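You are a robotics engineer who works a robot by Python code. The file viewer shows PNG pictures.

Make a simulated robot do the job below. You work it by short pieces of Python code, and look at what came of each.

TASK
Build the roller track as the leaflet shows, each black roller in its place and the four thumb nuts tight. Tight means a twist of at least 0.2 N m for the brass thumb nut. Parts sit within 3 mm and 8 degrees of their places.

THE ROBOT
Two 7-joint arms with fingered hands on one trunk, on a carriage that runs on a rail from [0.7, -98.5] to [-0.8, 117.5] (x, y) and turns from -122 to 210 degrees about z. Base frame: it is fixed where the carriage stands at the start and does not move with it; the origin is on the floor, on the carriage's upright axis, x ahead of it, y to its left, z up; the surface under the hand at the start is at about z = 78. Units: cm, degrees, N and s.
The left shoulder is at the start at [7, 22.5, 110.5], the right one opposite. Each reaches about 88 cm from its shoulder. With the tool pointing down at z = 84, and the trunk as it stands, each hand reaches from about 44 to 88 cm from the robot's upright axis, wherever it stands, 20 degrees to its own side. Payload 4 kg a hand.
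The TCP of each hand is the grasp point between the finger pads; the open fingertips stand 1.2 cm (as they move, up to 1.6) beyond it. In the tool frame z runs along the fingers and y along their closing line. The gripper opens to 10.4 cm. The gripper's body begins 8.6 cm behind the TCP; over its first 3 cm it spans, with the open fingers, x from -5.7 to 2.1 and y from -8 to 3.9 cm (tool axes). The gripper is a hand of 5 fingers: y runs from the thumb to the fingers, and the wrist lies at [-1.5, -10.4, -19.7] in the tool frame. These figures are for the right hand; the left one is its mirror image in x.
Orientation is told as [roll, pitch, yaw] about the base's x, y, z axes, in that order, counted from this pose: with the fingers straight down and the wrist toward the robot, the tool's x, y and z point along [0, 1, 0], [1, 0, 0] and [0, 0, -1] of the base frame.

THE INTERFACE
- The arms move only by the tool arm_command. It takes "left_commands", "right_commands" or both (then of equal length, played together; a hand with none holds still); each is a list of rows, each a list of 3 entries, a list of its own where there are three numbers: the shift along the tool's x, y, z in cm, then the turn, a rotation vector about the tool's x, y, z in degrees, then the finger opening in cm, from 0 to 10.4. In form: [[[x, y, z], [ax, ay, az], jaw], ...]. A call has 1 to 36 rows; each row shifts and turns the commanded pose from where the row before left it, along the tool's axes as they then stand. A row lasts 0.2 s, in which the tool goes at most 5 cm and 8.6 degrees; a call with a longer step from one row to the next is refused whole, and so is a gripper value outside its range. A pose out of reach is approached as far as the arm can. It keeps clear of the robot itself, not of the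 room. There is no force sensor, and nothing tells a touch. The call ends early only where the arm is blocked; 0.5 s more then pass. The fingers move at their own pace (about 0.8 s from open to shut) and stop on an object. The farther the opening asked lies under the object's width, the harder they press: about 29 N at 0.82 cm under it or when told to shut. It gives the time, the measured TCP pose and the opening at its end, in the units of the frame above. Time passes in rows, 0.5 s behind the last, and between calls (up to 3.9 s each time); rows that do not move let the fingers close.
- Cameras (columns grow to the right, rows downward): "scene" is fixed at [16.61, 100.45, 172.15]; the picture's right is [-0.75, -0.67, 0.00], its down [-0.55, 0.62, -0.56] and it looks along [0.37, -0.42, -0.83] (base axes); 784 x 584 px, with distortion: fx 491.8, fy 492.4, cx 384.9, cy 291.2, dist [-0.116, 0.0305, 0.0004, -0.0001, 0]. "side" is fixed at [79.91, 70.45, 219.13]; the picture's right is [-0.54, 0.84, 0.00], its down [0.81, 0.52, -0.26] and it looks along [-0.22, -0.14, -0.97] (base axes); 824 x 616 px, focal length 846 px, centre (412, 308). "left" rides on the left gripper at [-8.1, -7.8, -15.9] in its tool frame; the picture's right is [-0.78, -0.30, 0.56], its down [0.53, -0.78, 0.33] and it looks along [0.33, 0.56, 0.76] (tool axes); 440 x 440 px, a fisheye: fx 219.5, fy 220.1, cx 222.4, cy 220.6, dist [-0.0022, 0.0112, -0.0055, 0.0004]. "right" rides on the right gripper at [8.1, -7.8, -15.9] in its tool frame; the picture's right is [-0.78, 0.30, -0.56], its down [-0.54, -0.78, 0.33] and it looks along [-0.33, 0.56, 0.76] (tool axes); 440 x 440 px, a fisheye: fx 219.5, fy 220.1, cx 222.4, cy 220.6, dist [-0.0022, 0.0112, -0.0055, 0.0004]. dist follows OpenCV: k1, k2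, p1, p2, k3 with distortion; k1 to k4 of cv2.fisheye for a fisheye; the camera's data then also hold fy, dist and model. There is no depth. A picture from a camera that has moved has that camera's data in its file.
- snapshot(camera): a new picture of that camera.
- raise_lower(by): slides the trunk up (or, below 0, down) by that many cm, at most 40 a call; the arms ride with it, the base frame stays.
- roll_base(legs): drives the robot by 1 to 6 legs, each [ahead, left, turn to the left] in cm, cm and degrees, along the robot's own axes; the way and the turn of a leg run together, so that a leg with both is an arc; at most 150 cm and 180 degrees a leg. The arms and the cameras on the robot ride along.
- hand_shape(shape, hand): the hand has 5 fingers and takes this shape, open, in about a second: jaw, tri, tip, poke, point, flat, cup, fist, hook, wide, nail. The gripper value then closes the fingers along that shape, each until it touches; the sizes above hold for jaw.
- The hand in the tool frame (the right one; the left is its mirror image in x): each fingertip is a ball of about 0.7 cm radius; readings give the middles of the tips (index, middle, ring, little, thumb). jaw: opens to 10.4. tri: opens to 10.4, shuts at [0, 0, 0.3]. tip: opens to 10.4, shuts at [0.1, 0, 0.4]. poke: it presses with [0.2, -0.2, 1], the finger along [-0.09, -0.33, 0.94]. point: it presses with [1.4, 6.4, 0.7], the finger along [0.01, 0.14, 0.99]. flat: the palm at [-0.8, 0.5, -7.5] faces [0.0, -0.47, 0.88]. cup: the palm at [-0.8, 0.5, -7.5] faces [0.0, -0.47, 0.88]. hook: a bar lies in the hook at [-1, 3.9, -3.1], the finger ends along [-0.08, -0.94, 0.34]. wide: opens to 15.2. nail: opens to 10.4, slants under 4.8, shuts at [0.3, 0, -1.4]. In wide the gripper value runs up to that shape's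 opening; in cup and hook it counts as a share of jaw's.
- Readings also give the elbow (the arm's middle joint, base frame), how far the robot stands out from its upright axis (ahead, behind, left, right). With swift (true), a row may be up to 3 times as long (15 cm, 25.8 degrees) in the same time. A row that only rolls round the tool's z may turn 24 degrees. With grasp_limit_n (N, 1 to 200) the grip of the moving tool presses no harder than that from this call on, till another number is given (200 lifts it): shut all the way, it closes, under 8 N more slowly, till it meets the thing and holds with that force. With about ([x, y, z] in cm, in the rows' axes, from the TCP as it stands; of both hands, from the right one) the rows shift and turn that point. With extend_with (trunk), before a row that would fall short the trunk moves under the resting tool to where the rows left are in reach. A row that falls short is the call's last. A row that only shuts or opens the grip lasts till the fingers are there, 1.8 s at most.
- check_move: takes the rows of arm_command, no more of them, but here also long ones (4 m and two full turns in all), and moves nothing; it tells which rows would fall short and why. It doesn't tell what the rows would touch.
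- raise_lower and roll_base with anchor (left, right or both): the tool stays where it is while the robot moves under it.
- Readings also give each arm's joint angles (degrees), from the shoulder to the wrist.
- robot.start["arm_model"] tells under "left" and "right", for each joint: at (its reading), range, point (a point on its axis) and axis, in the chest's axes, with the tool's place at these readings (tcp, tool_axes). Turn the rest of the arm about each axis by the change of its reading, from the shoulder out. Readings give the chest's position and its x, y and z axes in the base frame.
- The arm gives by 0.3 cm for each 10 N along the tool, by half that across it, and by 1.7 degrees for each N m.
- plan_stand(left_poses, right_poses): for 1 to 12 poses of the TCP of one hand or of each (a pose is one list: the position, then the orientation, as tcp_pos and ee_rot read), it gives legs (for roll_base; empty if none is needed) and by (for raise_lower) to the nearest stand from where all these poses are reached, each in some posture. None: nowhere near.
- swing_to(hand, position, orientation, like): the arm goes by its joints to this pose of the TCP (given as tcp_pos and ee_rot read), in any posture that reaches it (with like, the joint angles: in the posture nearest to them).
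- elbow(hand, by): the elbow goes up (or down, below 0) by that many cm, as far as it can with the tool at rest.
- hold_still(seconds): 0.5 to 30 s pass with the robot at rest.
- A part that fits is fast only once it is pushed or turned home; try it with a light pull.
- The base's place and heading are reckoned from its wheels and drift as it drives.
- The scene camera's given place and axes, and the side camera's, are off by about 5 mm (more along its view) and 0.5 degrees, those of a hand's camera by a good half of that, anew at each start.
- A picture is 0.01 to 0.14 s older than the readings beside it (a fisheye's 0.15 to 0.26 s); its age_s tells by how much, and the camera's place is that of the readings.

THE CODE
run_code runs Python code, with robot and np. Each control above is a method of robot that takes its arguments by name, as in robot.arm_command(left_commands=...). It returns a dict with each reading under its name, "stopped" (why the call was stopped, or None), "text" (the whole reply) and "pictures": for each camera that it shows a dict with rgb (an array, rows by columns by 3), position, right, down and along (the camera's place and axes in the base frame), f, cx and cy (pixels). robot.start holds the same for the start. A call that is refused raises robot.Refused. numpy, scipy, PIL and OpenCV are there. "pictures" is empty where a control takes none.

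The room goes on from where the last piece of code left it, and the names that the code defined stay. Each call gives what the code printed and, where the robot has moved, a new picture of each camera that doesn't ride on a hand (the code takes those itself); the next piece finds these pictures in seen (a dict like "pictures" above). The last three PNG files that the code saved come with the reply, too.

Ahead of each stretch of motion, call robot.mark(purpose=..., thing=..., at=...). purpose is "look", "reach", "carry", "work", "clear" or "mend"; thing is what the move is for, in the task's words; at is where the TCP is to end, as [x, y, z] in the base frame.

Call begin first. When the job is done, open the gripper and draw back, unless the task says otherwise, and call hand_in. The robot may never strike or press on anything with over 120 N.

Request:
begin()

```text
The code runs in /workdir/runs/start0.
clock: 0.0
left_tcp_pos: [39.33, 48.5, 106.8]
left_ee_rot: [0.0, 0.0, 0.0]
left_grip_width: 10.36
left_shape: jaw
left_fingertips: [[-0.61, 5.84, 0.38], [1.12, 5.79, 0.38], [2.81, 6.0, 0.06], [4.27, 5.68, -1.91], [-0.02, -5.86, 0.22]]
left_joint angles: [2.3, 73.3, 44.7, 115.5, 81.2, -103.7, 13.7]
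left_elbow: [8.82, 55.65, 102.15]
right_tcp_pos: [57.72, 11.33, 111.5]
right_ee_rot: [0.0, -0.1, -0.1]
right_grip_width: 10.35
right_shape: jaw
right_fingertips: [[0.63, 5.78, 0.37], [-1.06, 5.91, 0.29], [-2.82, 5.85, 0.03], [-4.31, 5.83, -1.96], [-0.01, -5.83, 0.2]]
right_joint angles: [118.8, -0.7, -92.4, 72.2, -97.1, 85.4, -106.6]
right_elbow: [36.51, -20.1, 126.94]
trunk travel left (down, up): [-60.0, 34.0]
robot x, y, heading: [0.1, -0.11, 0.1]
stands out: [65.4, 22.8, 139.6, 120.6]
chest position: [0.03, 0.05, 110.53]
chest axes: [[1.0, 0.0, 0.0], [0.0, 1.0, 0.0], [0.0, 0.0, 1.0]]
at 0 s; pictures: scene, side
```

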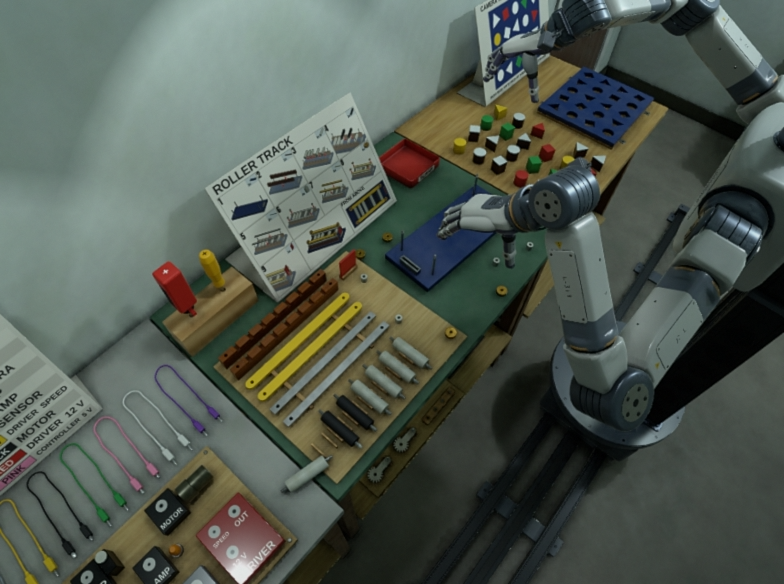

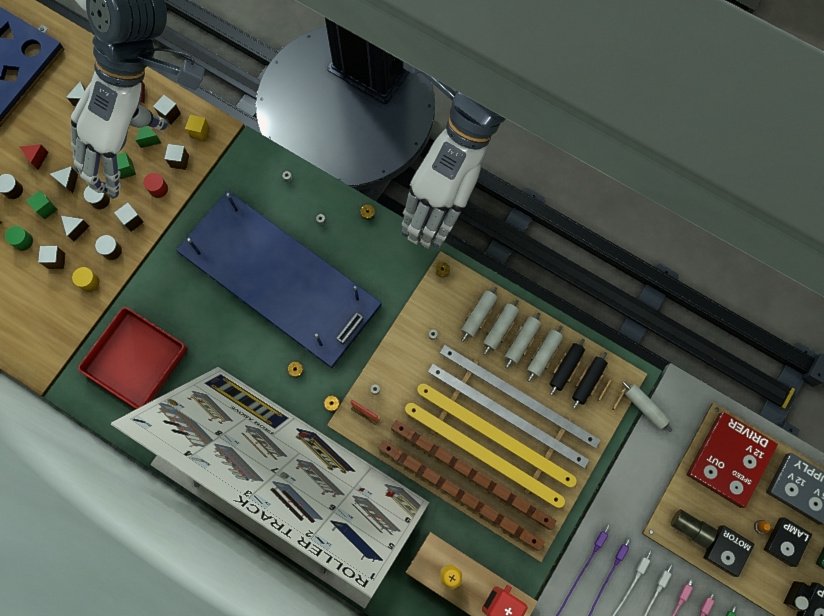

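```python
from PIL import Image
import cv2, json
print(robot.start.keys())
for k,v in robot.start.items():
    if k not in ('pictures','text'): print(k, v)
P={}
for c in ['scene','side','left','right']:
    r=robot.snapshot(camera=c)
    p=r['pictures'][c]; P[c]=p
    print(c,{k:(v if k!='rgb' else v.shape) for k,v in p.items()})
def crop(p,box,s,name):
    im=Image.fromarray(p['rgb'] if isinstance(p,dict) else p).crop(box)
    im=im.resize((int(im.width*s),int(im.height*s)),Image.BICUBIC); im.save(name)
crop(P['scene'],(195,80,415,310),5,'a.png')
Image.fromarray(np.hstack([P['left']['rgb'],P['right']['rgb']])).resize((1760,880),Image.BICUBIC).save('b.png')
im=Image.fromarray(P['side']['rgb']).crop((100,350,440,616)).rotate(180); im.resize((340*4,266*4),Image.BICUBIC).save('c.png')
```

```text
dict_keys(['stopped', 'text', 'clock', 'left_tcp_pos', 'left_ee_rot', 'left_grip_width', 'left_shape', 'left_fingertips', 'left_joint angles', 'left_elbow', 'right_tcp_pos', 'right_ee_rot', 'right_grip_width', 'right_shape', 'right_fingertips', 'right_joint angles', 'right_elbow', 'trunk travel left (down, up)', 'robot x, y, heading', 'stands out', 'chest position', 'chest axes', 'pictures', 'arm_model'])
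stopped None
clock 0.0
left_tcp_pos [39.33, 48.5, 106.8]
left_ee_rot [0.0, 0.0, 0.0]
left_grip_width 10.36
left_shape jaw
left_fingertips [[-0.61, 5.84, 0.38], [1.12, 5.79, 0.38], [2.81, 6.0, 0.06], [4.27, 5.68, -1.91], [-0.02, -5.86, 0.22]]
left_joint angles [2.3, 73.3, 44.7, 115.5, 81.2, -103.7, 13.7]
left_elbow [8.82, 55.65, 102.15]
right_tcp_pos [57.72, 11.33, 111.5]
right_ee_rot [0.0, -0.1, -0.1]
right_grip_width 10.35
right_shape jaw
right_fingertips [[0.63, 5.78, 0.37], [-1.06, 5.91, 0.29], [-2.82, 5.85, 0.03], [-4.31, 5.83, -1.96], [-0.01, -5.83, 0.2]]
right_joint angles [118.8, -0.7, -92.4, 72.2, -97.1, 85.4, -106.6]
right_elbow [36.51, -20.1, 126.94]
trunk travel left (down, up) [-60.0, 34.0]
robot x, y, heading [0.1, -0.11, 0.1]
stands out [65.4, 22.8, 139.6, 120.6]
chest position [0.03, 0.05, 110.53]
chest axes [[1.0, 0.0, 0.0], [0.0, 1.0, 0.0], [0.0, 0.0, 1.0]]
arm_model {'left': {'at': [2.28, 73.3, 44.74, 115.48, 81.2, -103.69, 13.66], 'range': [[-66.0, 170.0], [-23.0, 147.0], [-147.0, 147.0], [2.0, 144.0], [-164.0, 164.0], [-115.0, 115.0], [-172.0, 172.0]], 'point': [[7.0, 15.5, 0.0], [7.0, 22.5, 0.0], [7.11, 32.27, -2.93], [8.75, 55.47, -8.36], [15.62, 55.02, -0.52], [28.93, 50.03, 15.96], [32.24, 50.03, 11.57]], 'axis': [[0.0, -1.0, 0.0], [0.9992, 0.0, 0.0399], [-0.0115, -0.9578, 0.2871], [0.7305, -0.2041, -0.6517], [-0.6115, 0.2294, -0.7573], [-0.1888, -0.9717, -0.1419], [-0.6019, 0.0003, 0.7986]], 'slides': [False, False, False, False, False, False, False], 'tcp': [39.38, 48.53, -3.76], 'tool_axes': [[0.0002, 1.0, -0.0002], [1.0, -0.0002, 0.0001], [0.0001, -0.0002, -1.0]]}, 'right': {'at': [118.81, -0.69, -92.36, 72.2, -97.13, 85.4, -106.6], 'range': [[-66.0, 170.0], [-23.0, 147.0], [-147.0, 147.0], [2.0, 144.0], [-164.0, 164.0], [-115.0, 115.0], [-172.0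, 172.0]], 'point': [[7.0, -15.5, 0.0], [7.0, -22.5, 0.0], [15.93, -22.38, 4.92], [36.8, -20.09, 16.3], [41.3, -10.9, 18.35], [47.32, 9.88, 20.69], [50.63, 9.88, 16.29]], 'axis': [[0.0, -1.0, 0.0], [0.482, 0.0, -0.8762], [0.8761, 0.0121, 0.482], [-0.482, 0.0411, 0.8752], [0.2767, 0.9549, 0.1075], [-0.7651, 0.2866, -0.5767], [0.6018, -0.0005, -0.7986]], 'slides': [False, False, False, False, False, False, False], 'tcp': [57.77, 11.37, 0.96], 'tool_axes': [[0.0011, 1.0, 0.0002], [1.0, -0.0011, 0.0], [0.0, 0.0002, -1.0]]}}
scene {'position': array([ 16.61, 100.45, 172.15]), 'right': array([-0.7457, -0.6663,  0.    ]), 'down': array([-0.5519,  0.6177, -0.5603]), 'along': array([ 0.3733, -0.4178, -0.8283]), 'f': 491.8, 'cx': 384.9, 'cy': 291.2, 'fy': 492.4, 'dist': array([-1.16e-01,  3.05e-02,  4.00e-04, -1.00e-04,  0.00e+00]), 'model': 'radial', 'age_s': 0.029, 'rgb': (584, 784, 3)}
side {'position': array([ 79.91,  70.45, 219.13]), 'right': array([-0.5379,  0.843 ,  0.    ]), 'down': array([ 0.8148,  0.5199, -0.2566]), 'along': array([-0.2163, -0.138 , -0.9665]), 'f': 846.2, 'cx': 412.0, 'cy': 308.0, 'age_s': 0.031, 'rgb': (616, 824, 3)}
left {'position': array([ 31.57,  40.35, 122.63]), 'right': array([-0.2965, -0.7768, -0.5556]), 'down': array([-0.7772,  0.5344, -0.3322]), 'along': array([ 0.5549,  0.3333, -0.7622]), 'f': 219.5, 'cx': 222.4, 'cy': 220.6, 'fy': 220.1, 'dist': array([-0.0022,  0.0112, -0.0055,  0.0004]), 'model': 'fisheye', 'age_s': 0.204, 'rgb': (440, 440, 3)}
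right {'position': array([ 49.85,  19.61, 127.45]), 'right': array([ 0.2956, -0.7757,  0.5575]), 'down': array([-0.7772, -0.5346, -0.3318]), 'along': array([ 0.5555, -0.3353, -0.761 ]), 'f': 219.5, 'cx': 222.4, 'cy': 220.6, 'fy': 220.1, 'dist': array([-0.0022,  0.0112, -0.0055,  0.0004]), 'model': 'fisheye', 'age_s': 0.185, 'rgb': (440, 440, 3)}
at 0 s; pictures: a.png, b.png, c.png
```

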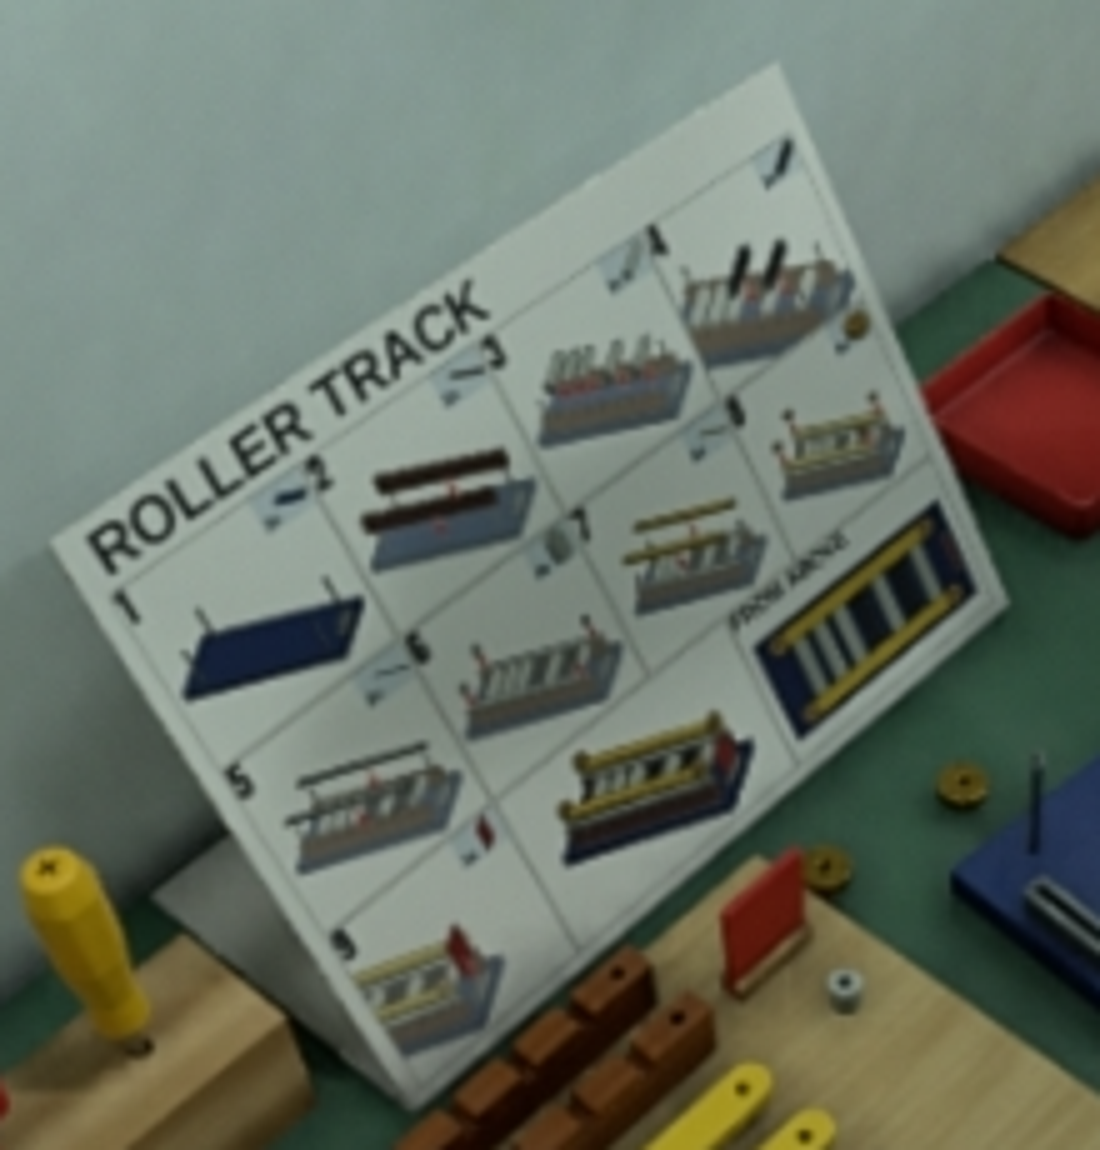

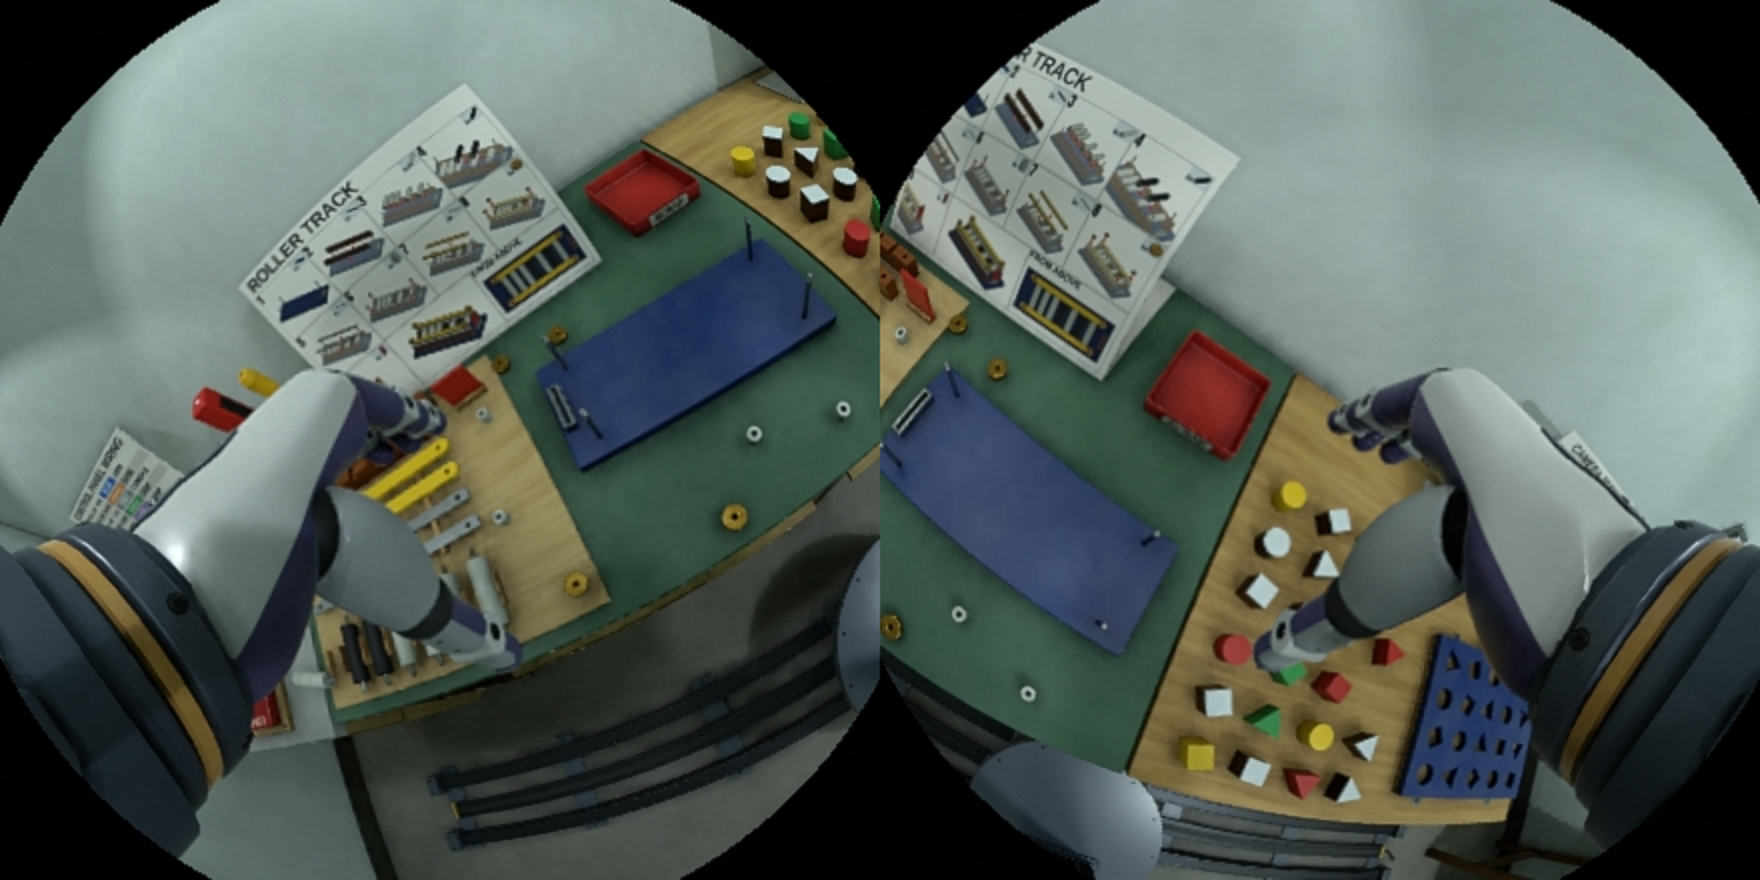

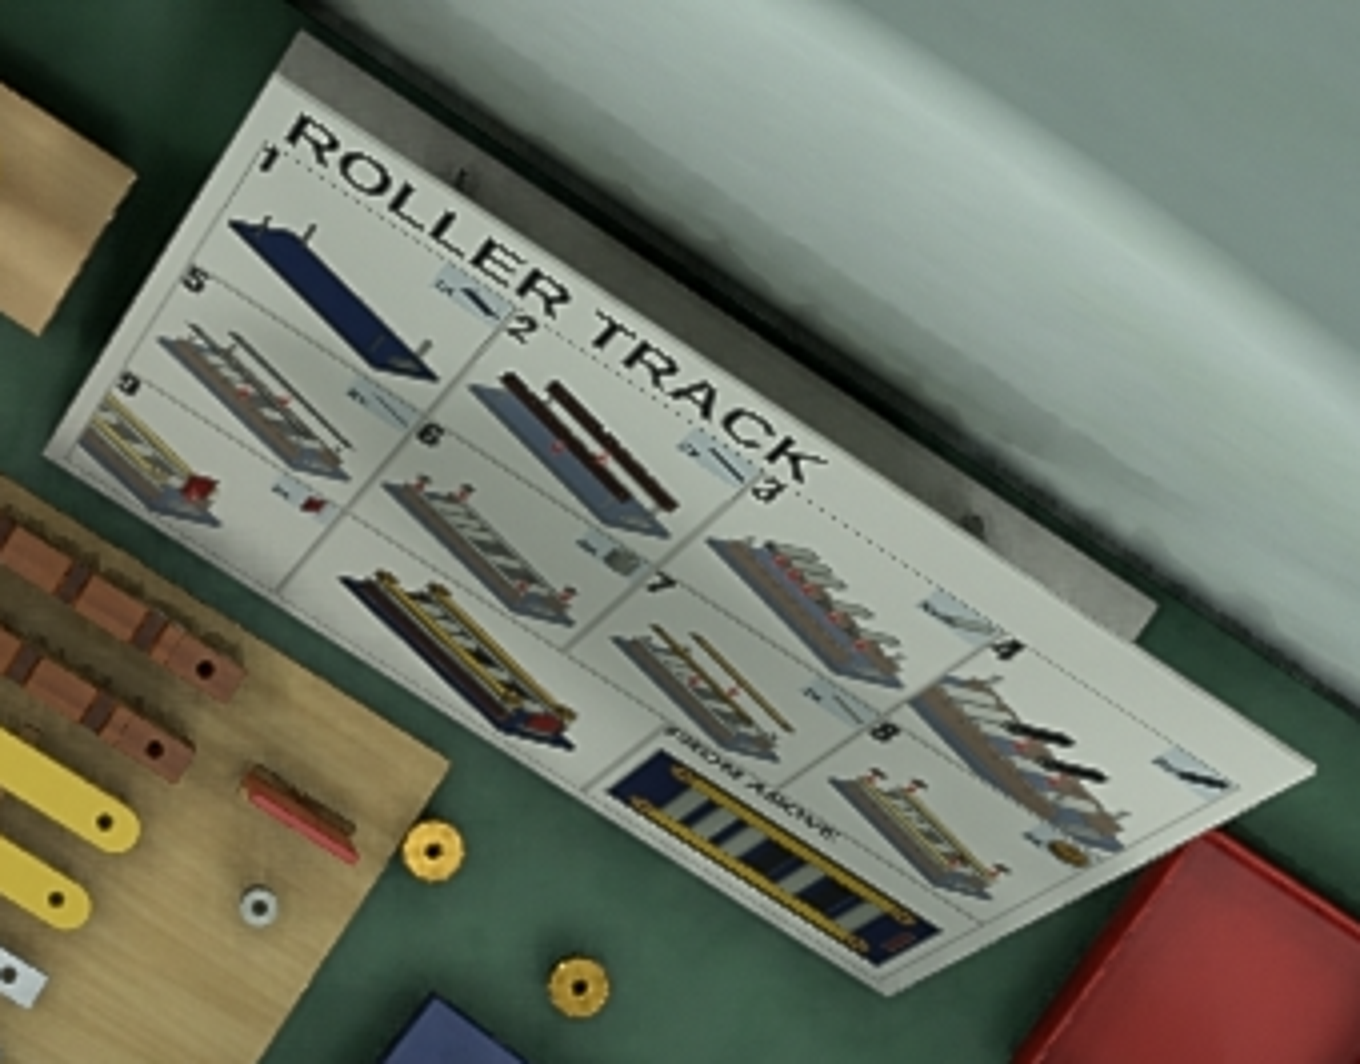

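```python
from scipy.spatial.transform import Rotation as Rot
from scipy.optimize import least_squares
from PIL import ImageDraw
def camR(p): 
    M=np.array([p['right'],p['down'],p['along']],float); u,s,vt=np.linalg.svd(M); return u@vt
def proj(p,X):
    X=np.asarray(X,float); sh=X.shape[:-1]; X=X.reshape(-1,3)
    c=(X-p['position'])@camR(p).T
    m=p.get('model'); fy=p.get('fy',p['f'])
    if m=='fisheye':
        r=np.hypot(c[:,0],c[:,1]); th=np.arctan2(r,c[:,2]); k=p['dist']
        td=th*(1+k[0]*th**2+k[1]*th**4+k[2]*th**6+k[3]*th**8)
        x=c[:,0]/np.maximum(r,1e-9)*td; y=c[:,1]/np.maximum(r,1e-9)*td
    else:
        x=c[:,0]/c[:,2]; y=c[:,1]/c[:,2]
        if 'dist' in p and p['dist'] is not None:
            k1,k2,p1,p2,k3=p['dist']; r2=x*x+y*y; g=1+k1*r2+k2*r2**2+k3*r2**3
            x,y=x*g+2*p1*x*y+p2*(r2+2*x*x), y*g+p1*(r2+2*y*y)+2*p2*x*y
    return np.stack([p['f']*x+p['cx'],fy*y+p['cy']],-1).reshape(sh+(2,))
def ray(p,uv):
    fy=p.get('fy',p['f']); x=(uv[0]-p['cx'])/p['f']; y=(uv[1]-p['cy'])/fy
    if p.get('model')=='fisheye':
        td=np.hypot(x,y); th=td; k=p['dist']
        for i in range(20): th=td/(1+k[0]*th**2+k[1]*th**4+k[2]*th**6+k[3]*th**8)
        d=np.array([np.sin(th)*x/max(td,1e-9),np.sin(th)*y/max(td,1e-9),np.cos(th)])
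    else:
        if 'dist' in p and p['dist'] is not None:
            k1,k2,p1,p2,k3=p['dist']; x0,y0=x,y
            for i in range(30):
                r2=x*x+y*y; g=1+k1*r2+k2*r2**2+k3*r2**3
                x,y=(x0-2*p1*x*y-p2*(r2+2*x*x))/g,(y0-p1*(r2+2*y*y)-2*p2*x*y)/g
        d=np.array([x,y,1.]); d/=np.linalg.norm(d)
    return camR(p).T@d
def onz(p,uv,z):
    d=ray(p,uv); o=np.array(p['position'],float); return o+d*(z-o[2])/d[2]
def tri(obs):
    A=np.zeros((3,3)); b=np.zeros(3)
    for p,uv in obs:
        d=ray(p,uv); M=np.eye(3)-np.outer(d,d); A+=M; b+=M@p['position']
    X=np.linalg.solve(A,b)
    return X,[np.round(proj(p,X)-uv,1) for p,uv in obs]
def zoom(p,box,s,name=None,step=10,marks=None,gamma=1.0):
    # pixel centres at integer coordinates; ticks on the borders
    rgb=p['rgb'] if isinstance(p,dict) else p
    if gamma!=1: rgb=(255*(rgb/255.)**gamma).astype(np.uint8)
    im=Image.fromarray(rgb).crop(box); im=im.resize((int(im.width*s),int(im.height*s)),Image.BICUBIC)
    d=ImageDraw.Draw(im)
    for u in range((box[0]//step+1)*step,box[2],step):
        x=(u-box[0]+.5)*s; d.line([x,0,x,8],fill=(255,255,0)); d.text((x+2,8),str(u),fill=(255,255,0))
    for v in range((box[1]//step+1)*step,box[3],step):
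        y=(v-box[1]+.5)*s; d.line([0,y,8,y],fill=(255,255,0)); d.text((10,y-5),str(v),fill=(255,255,0))
    if marks is not None:
        for m in marks:
            x=(m[0]-box[0]+.5)*s; y=(m[1]-box[1]+.5)*s; d.line([x-5,y,x+5,y],fill=(255,0,255)); d.line([x,y-5,x,y+5],fill=(255,0,255))
    if name: im.save(name)
    return im
def ortho(p,x0,x1,y0,y1,z,s=20,name=None,grid=5,gamma=1.0,marks=None):
    # top view: up=+x, left=+y
    ys=y1-(np.arange(int((y1-y0)*s))+.5)/s; xs=x1-(np.arange(int((x1-x0)*s))+.5)/s
    Y,X=np.meshgrid(ys,xs); uv=proj(p,np.stack([X,Y,np.full_like(X,z)],-1)).astype(np.float32)
    out=cv2.remap(p['rgb'],uv[...,0],uv[...,1],cv2.INTER_CUBIC)
    if gamma!=1: out=(255*(out/255.)**gamma).astype(np.uint8)
    im=Image.fromarray(out); d=ImageDraw.Draw(im)
    if grid:
        for y in np.arange(np.ceil(y0/grid)*grid,y1,grid):
            u=(y1-y)*s; d.line([u,0,u,10],fill=(255,255,0)); d.text((u+2,10),'%g'%y,fill=(255,255,0))
        for x in np.arange(np.ceil(x0/grid)*grid,x1,grid):
            v=(x1-x)*s; d.line([0,v,10,v],fill=(255,255,0)); d.text((12,v-5),'%g'%x,fill=(255,255,0))
    if marks is not None:
        for m in marks:
            x=(y1-m[1])*s; y=(x1-m[0])*s; d.line([x-5,y,x+5,y],fill=(255,0,255)); d.line([x,y-5,x,y+5],fill=(255,0,255))
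    if name: im.save(name)
    return im
zoom(P['side'],(165,155,455,425),5,'a.png',gamma=0.8)
zoom(P['side'],(365,245,685,570),4.5,'b.png',gamma=0.8)
zoom(P['scene'],(205,240,475,505),5.5,'c.png',gamma=0.8)
import os; print(os.listdir('.'))
```

```text
['now.json', '.link', '.new', 'a.png', '.mark', 'c.png', '.shown', 'printed.txt', 'pics', 'b.png']
at 0 s; pictures: a.png, b.png, c.png
```

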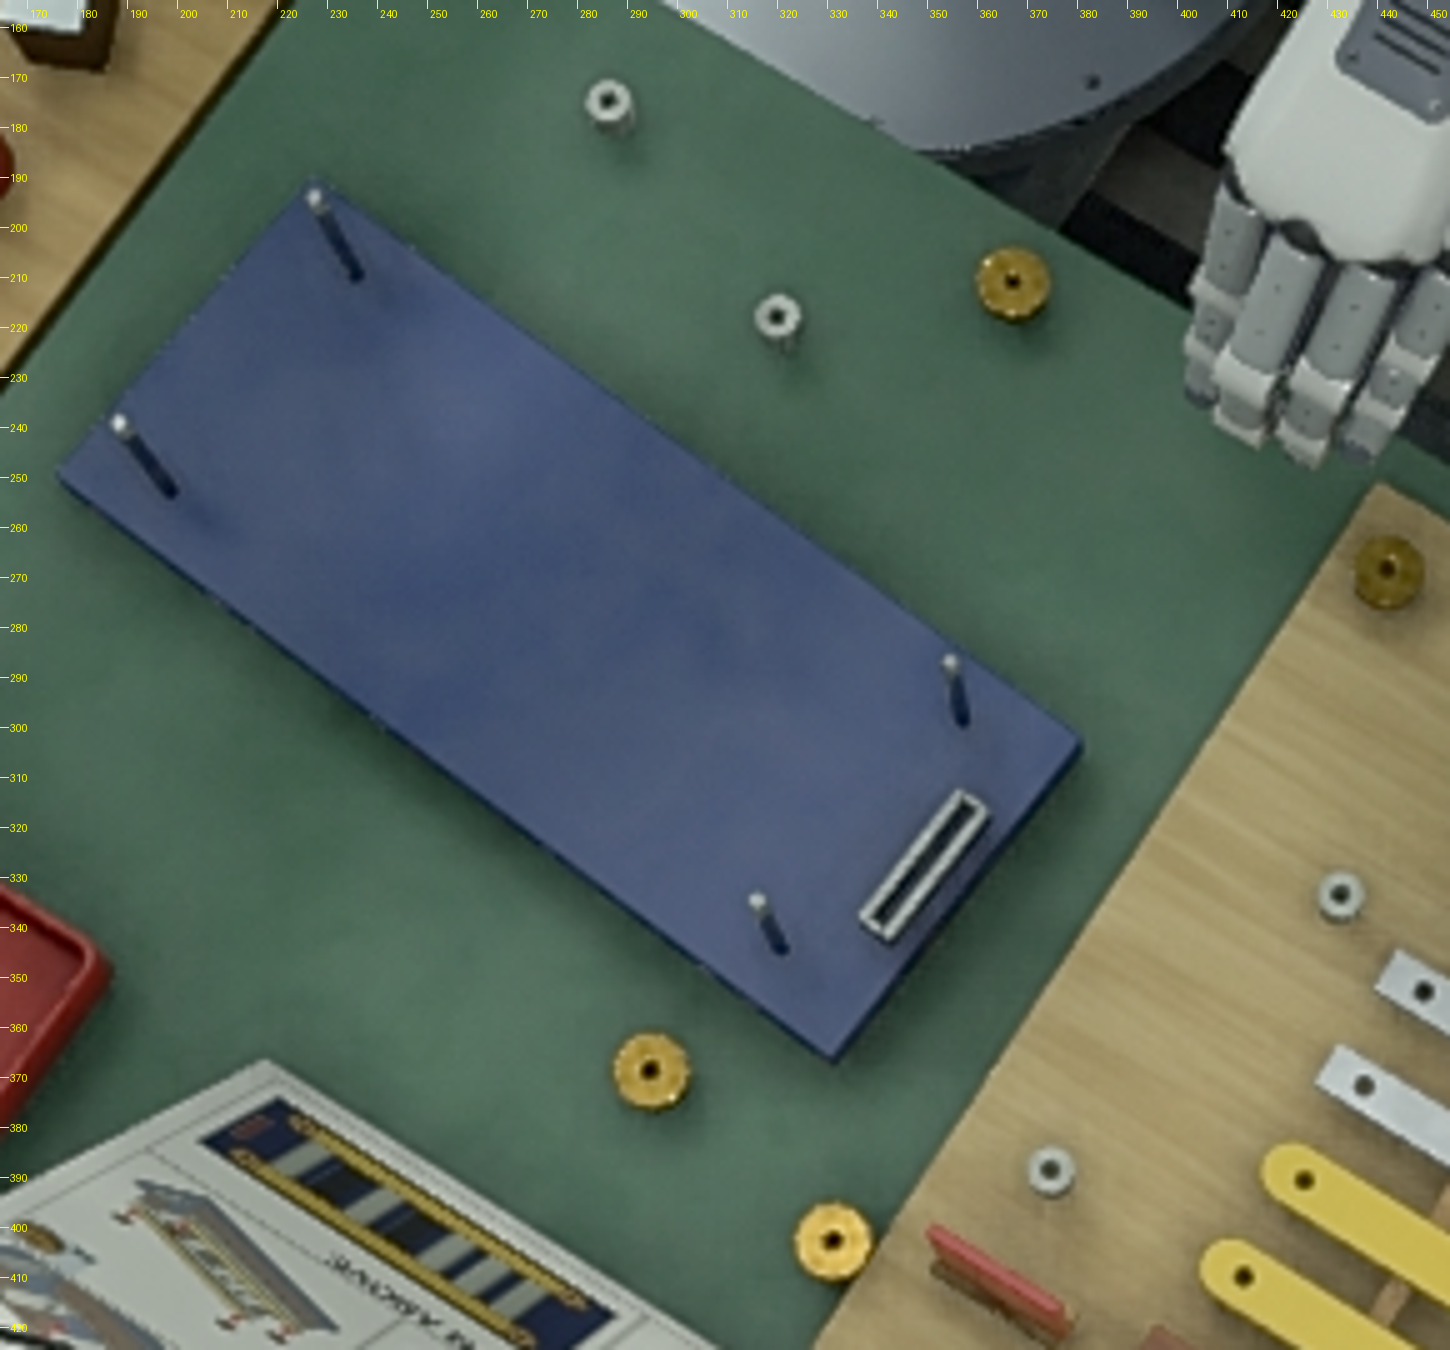

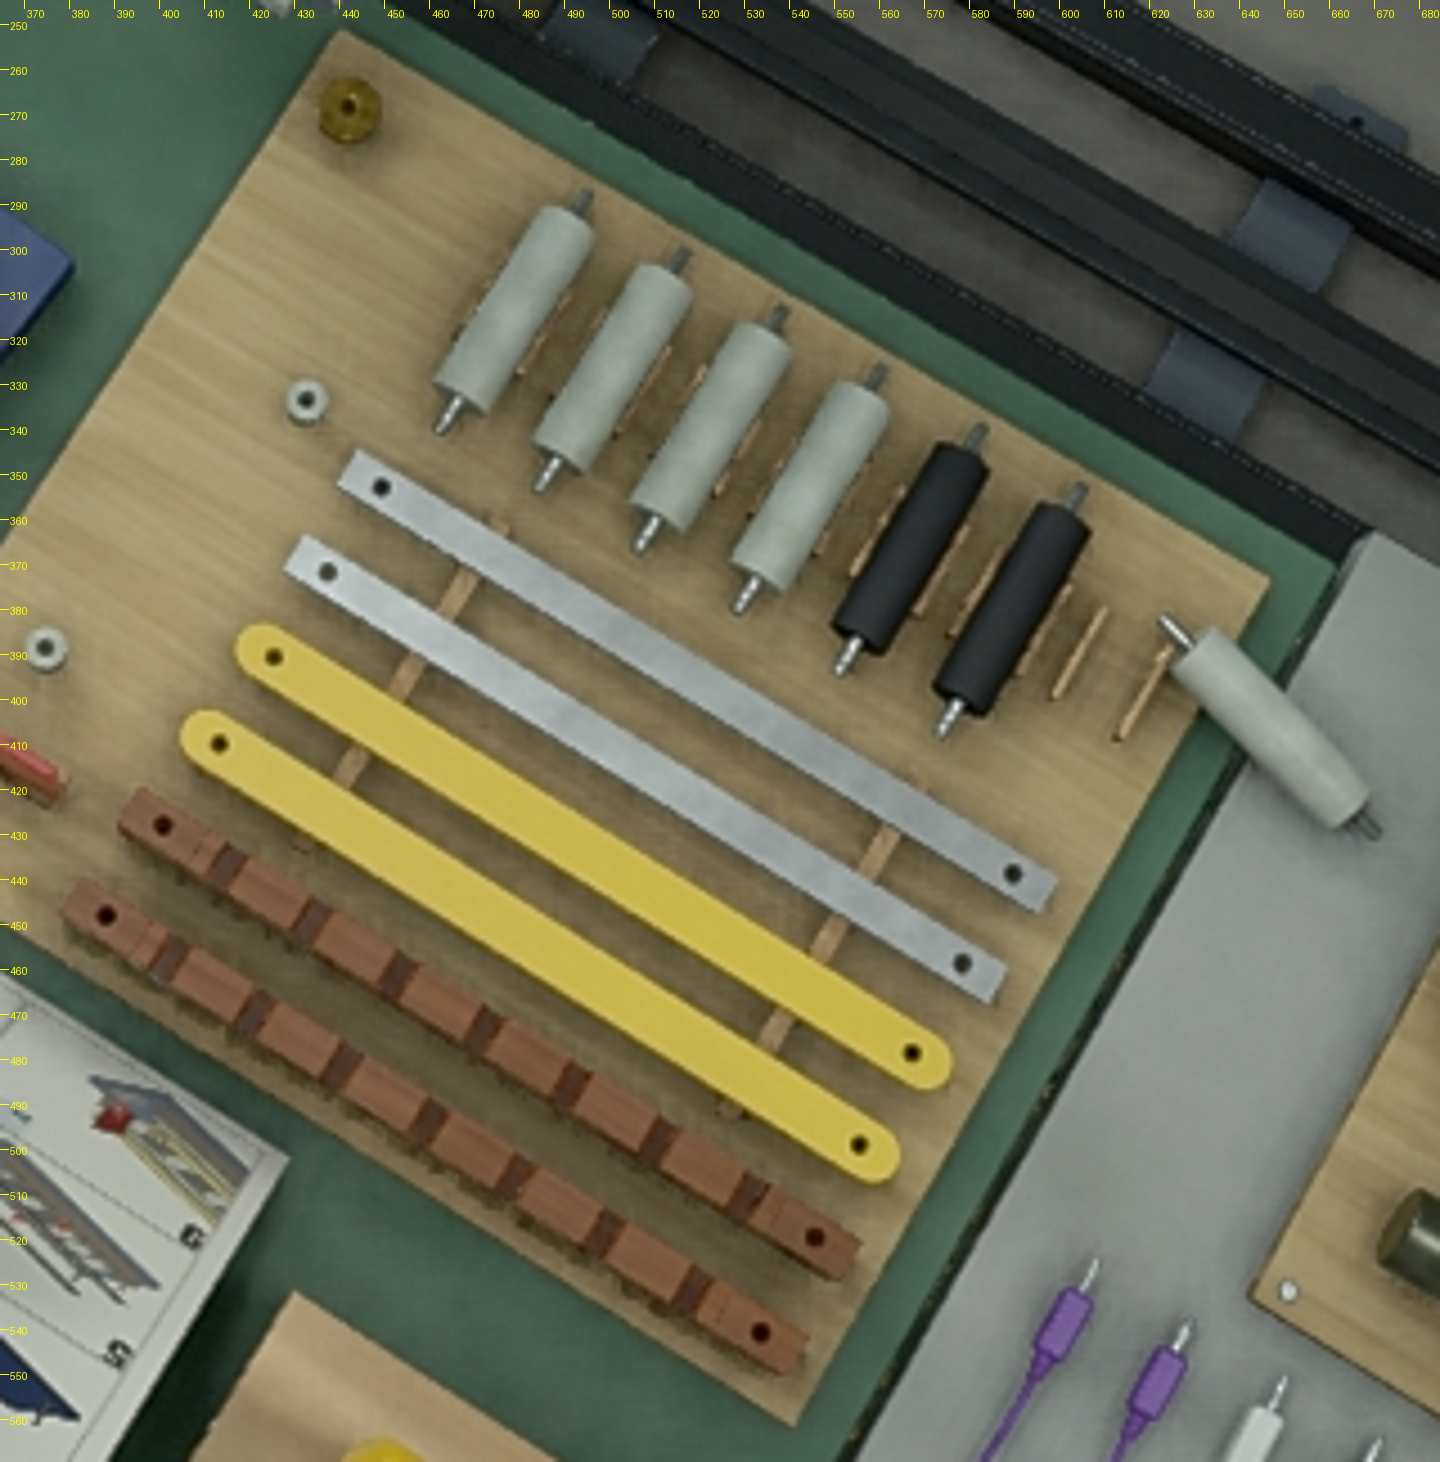

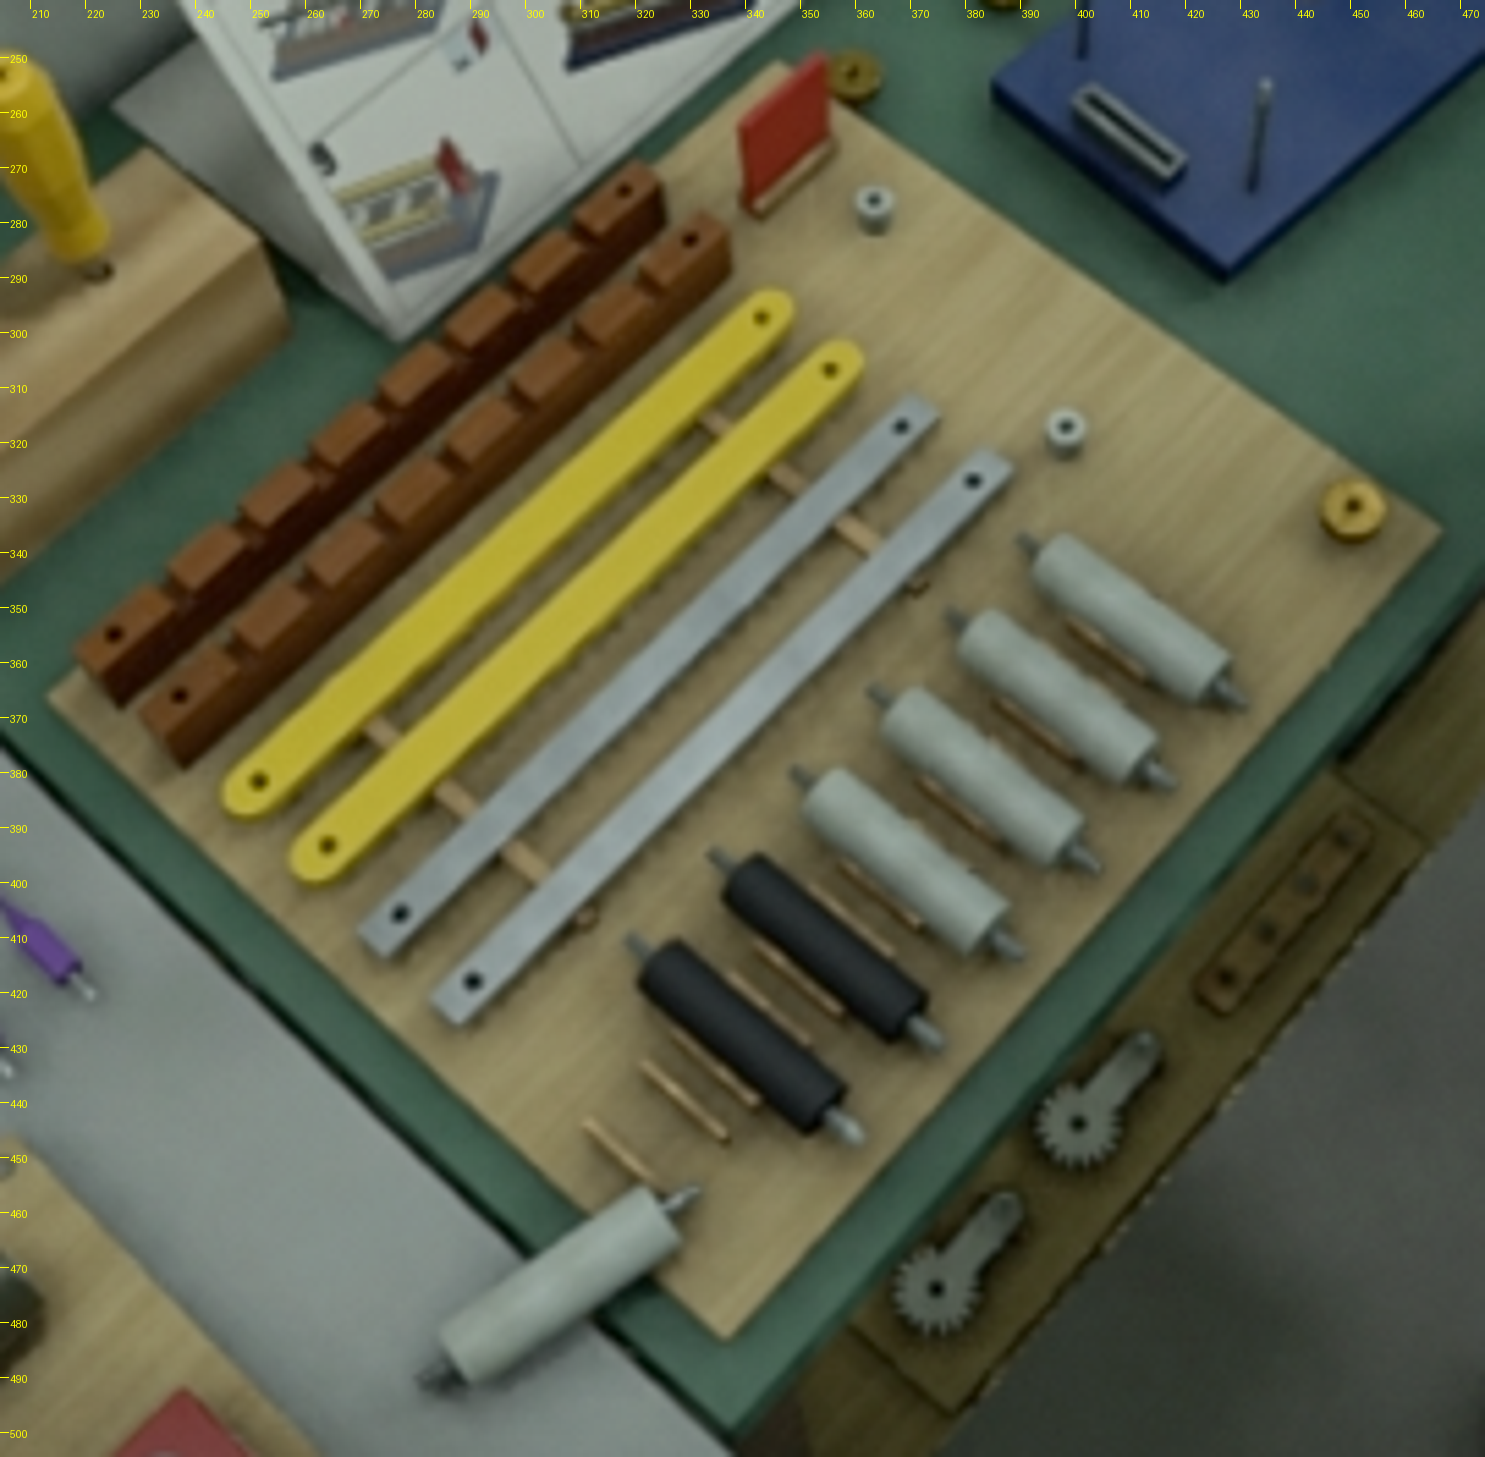

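```python
zoom(P['left'],(195,85,440,320),6,'a.png',gamma=0.8)
zoom(P['right'],(0,110,200,370),5.5,'b.png',gamma=0.8)
zoom(P['scene'],(345,170,555,310),7,'c.png',gamma=0.8)
```

```text
at 0 s; pictures: a.png, b.png, c.png
```

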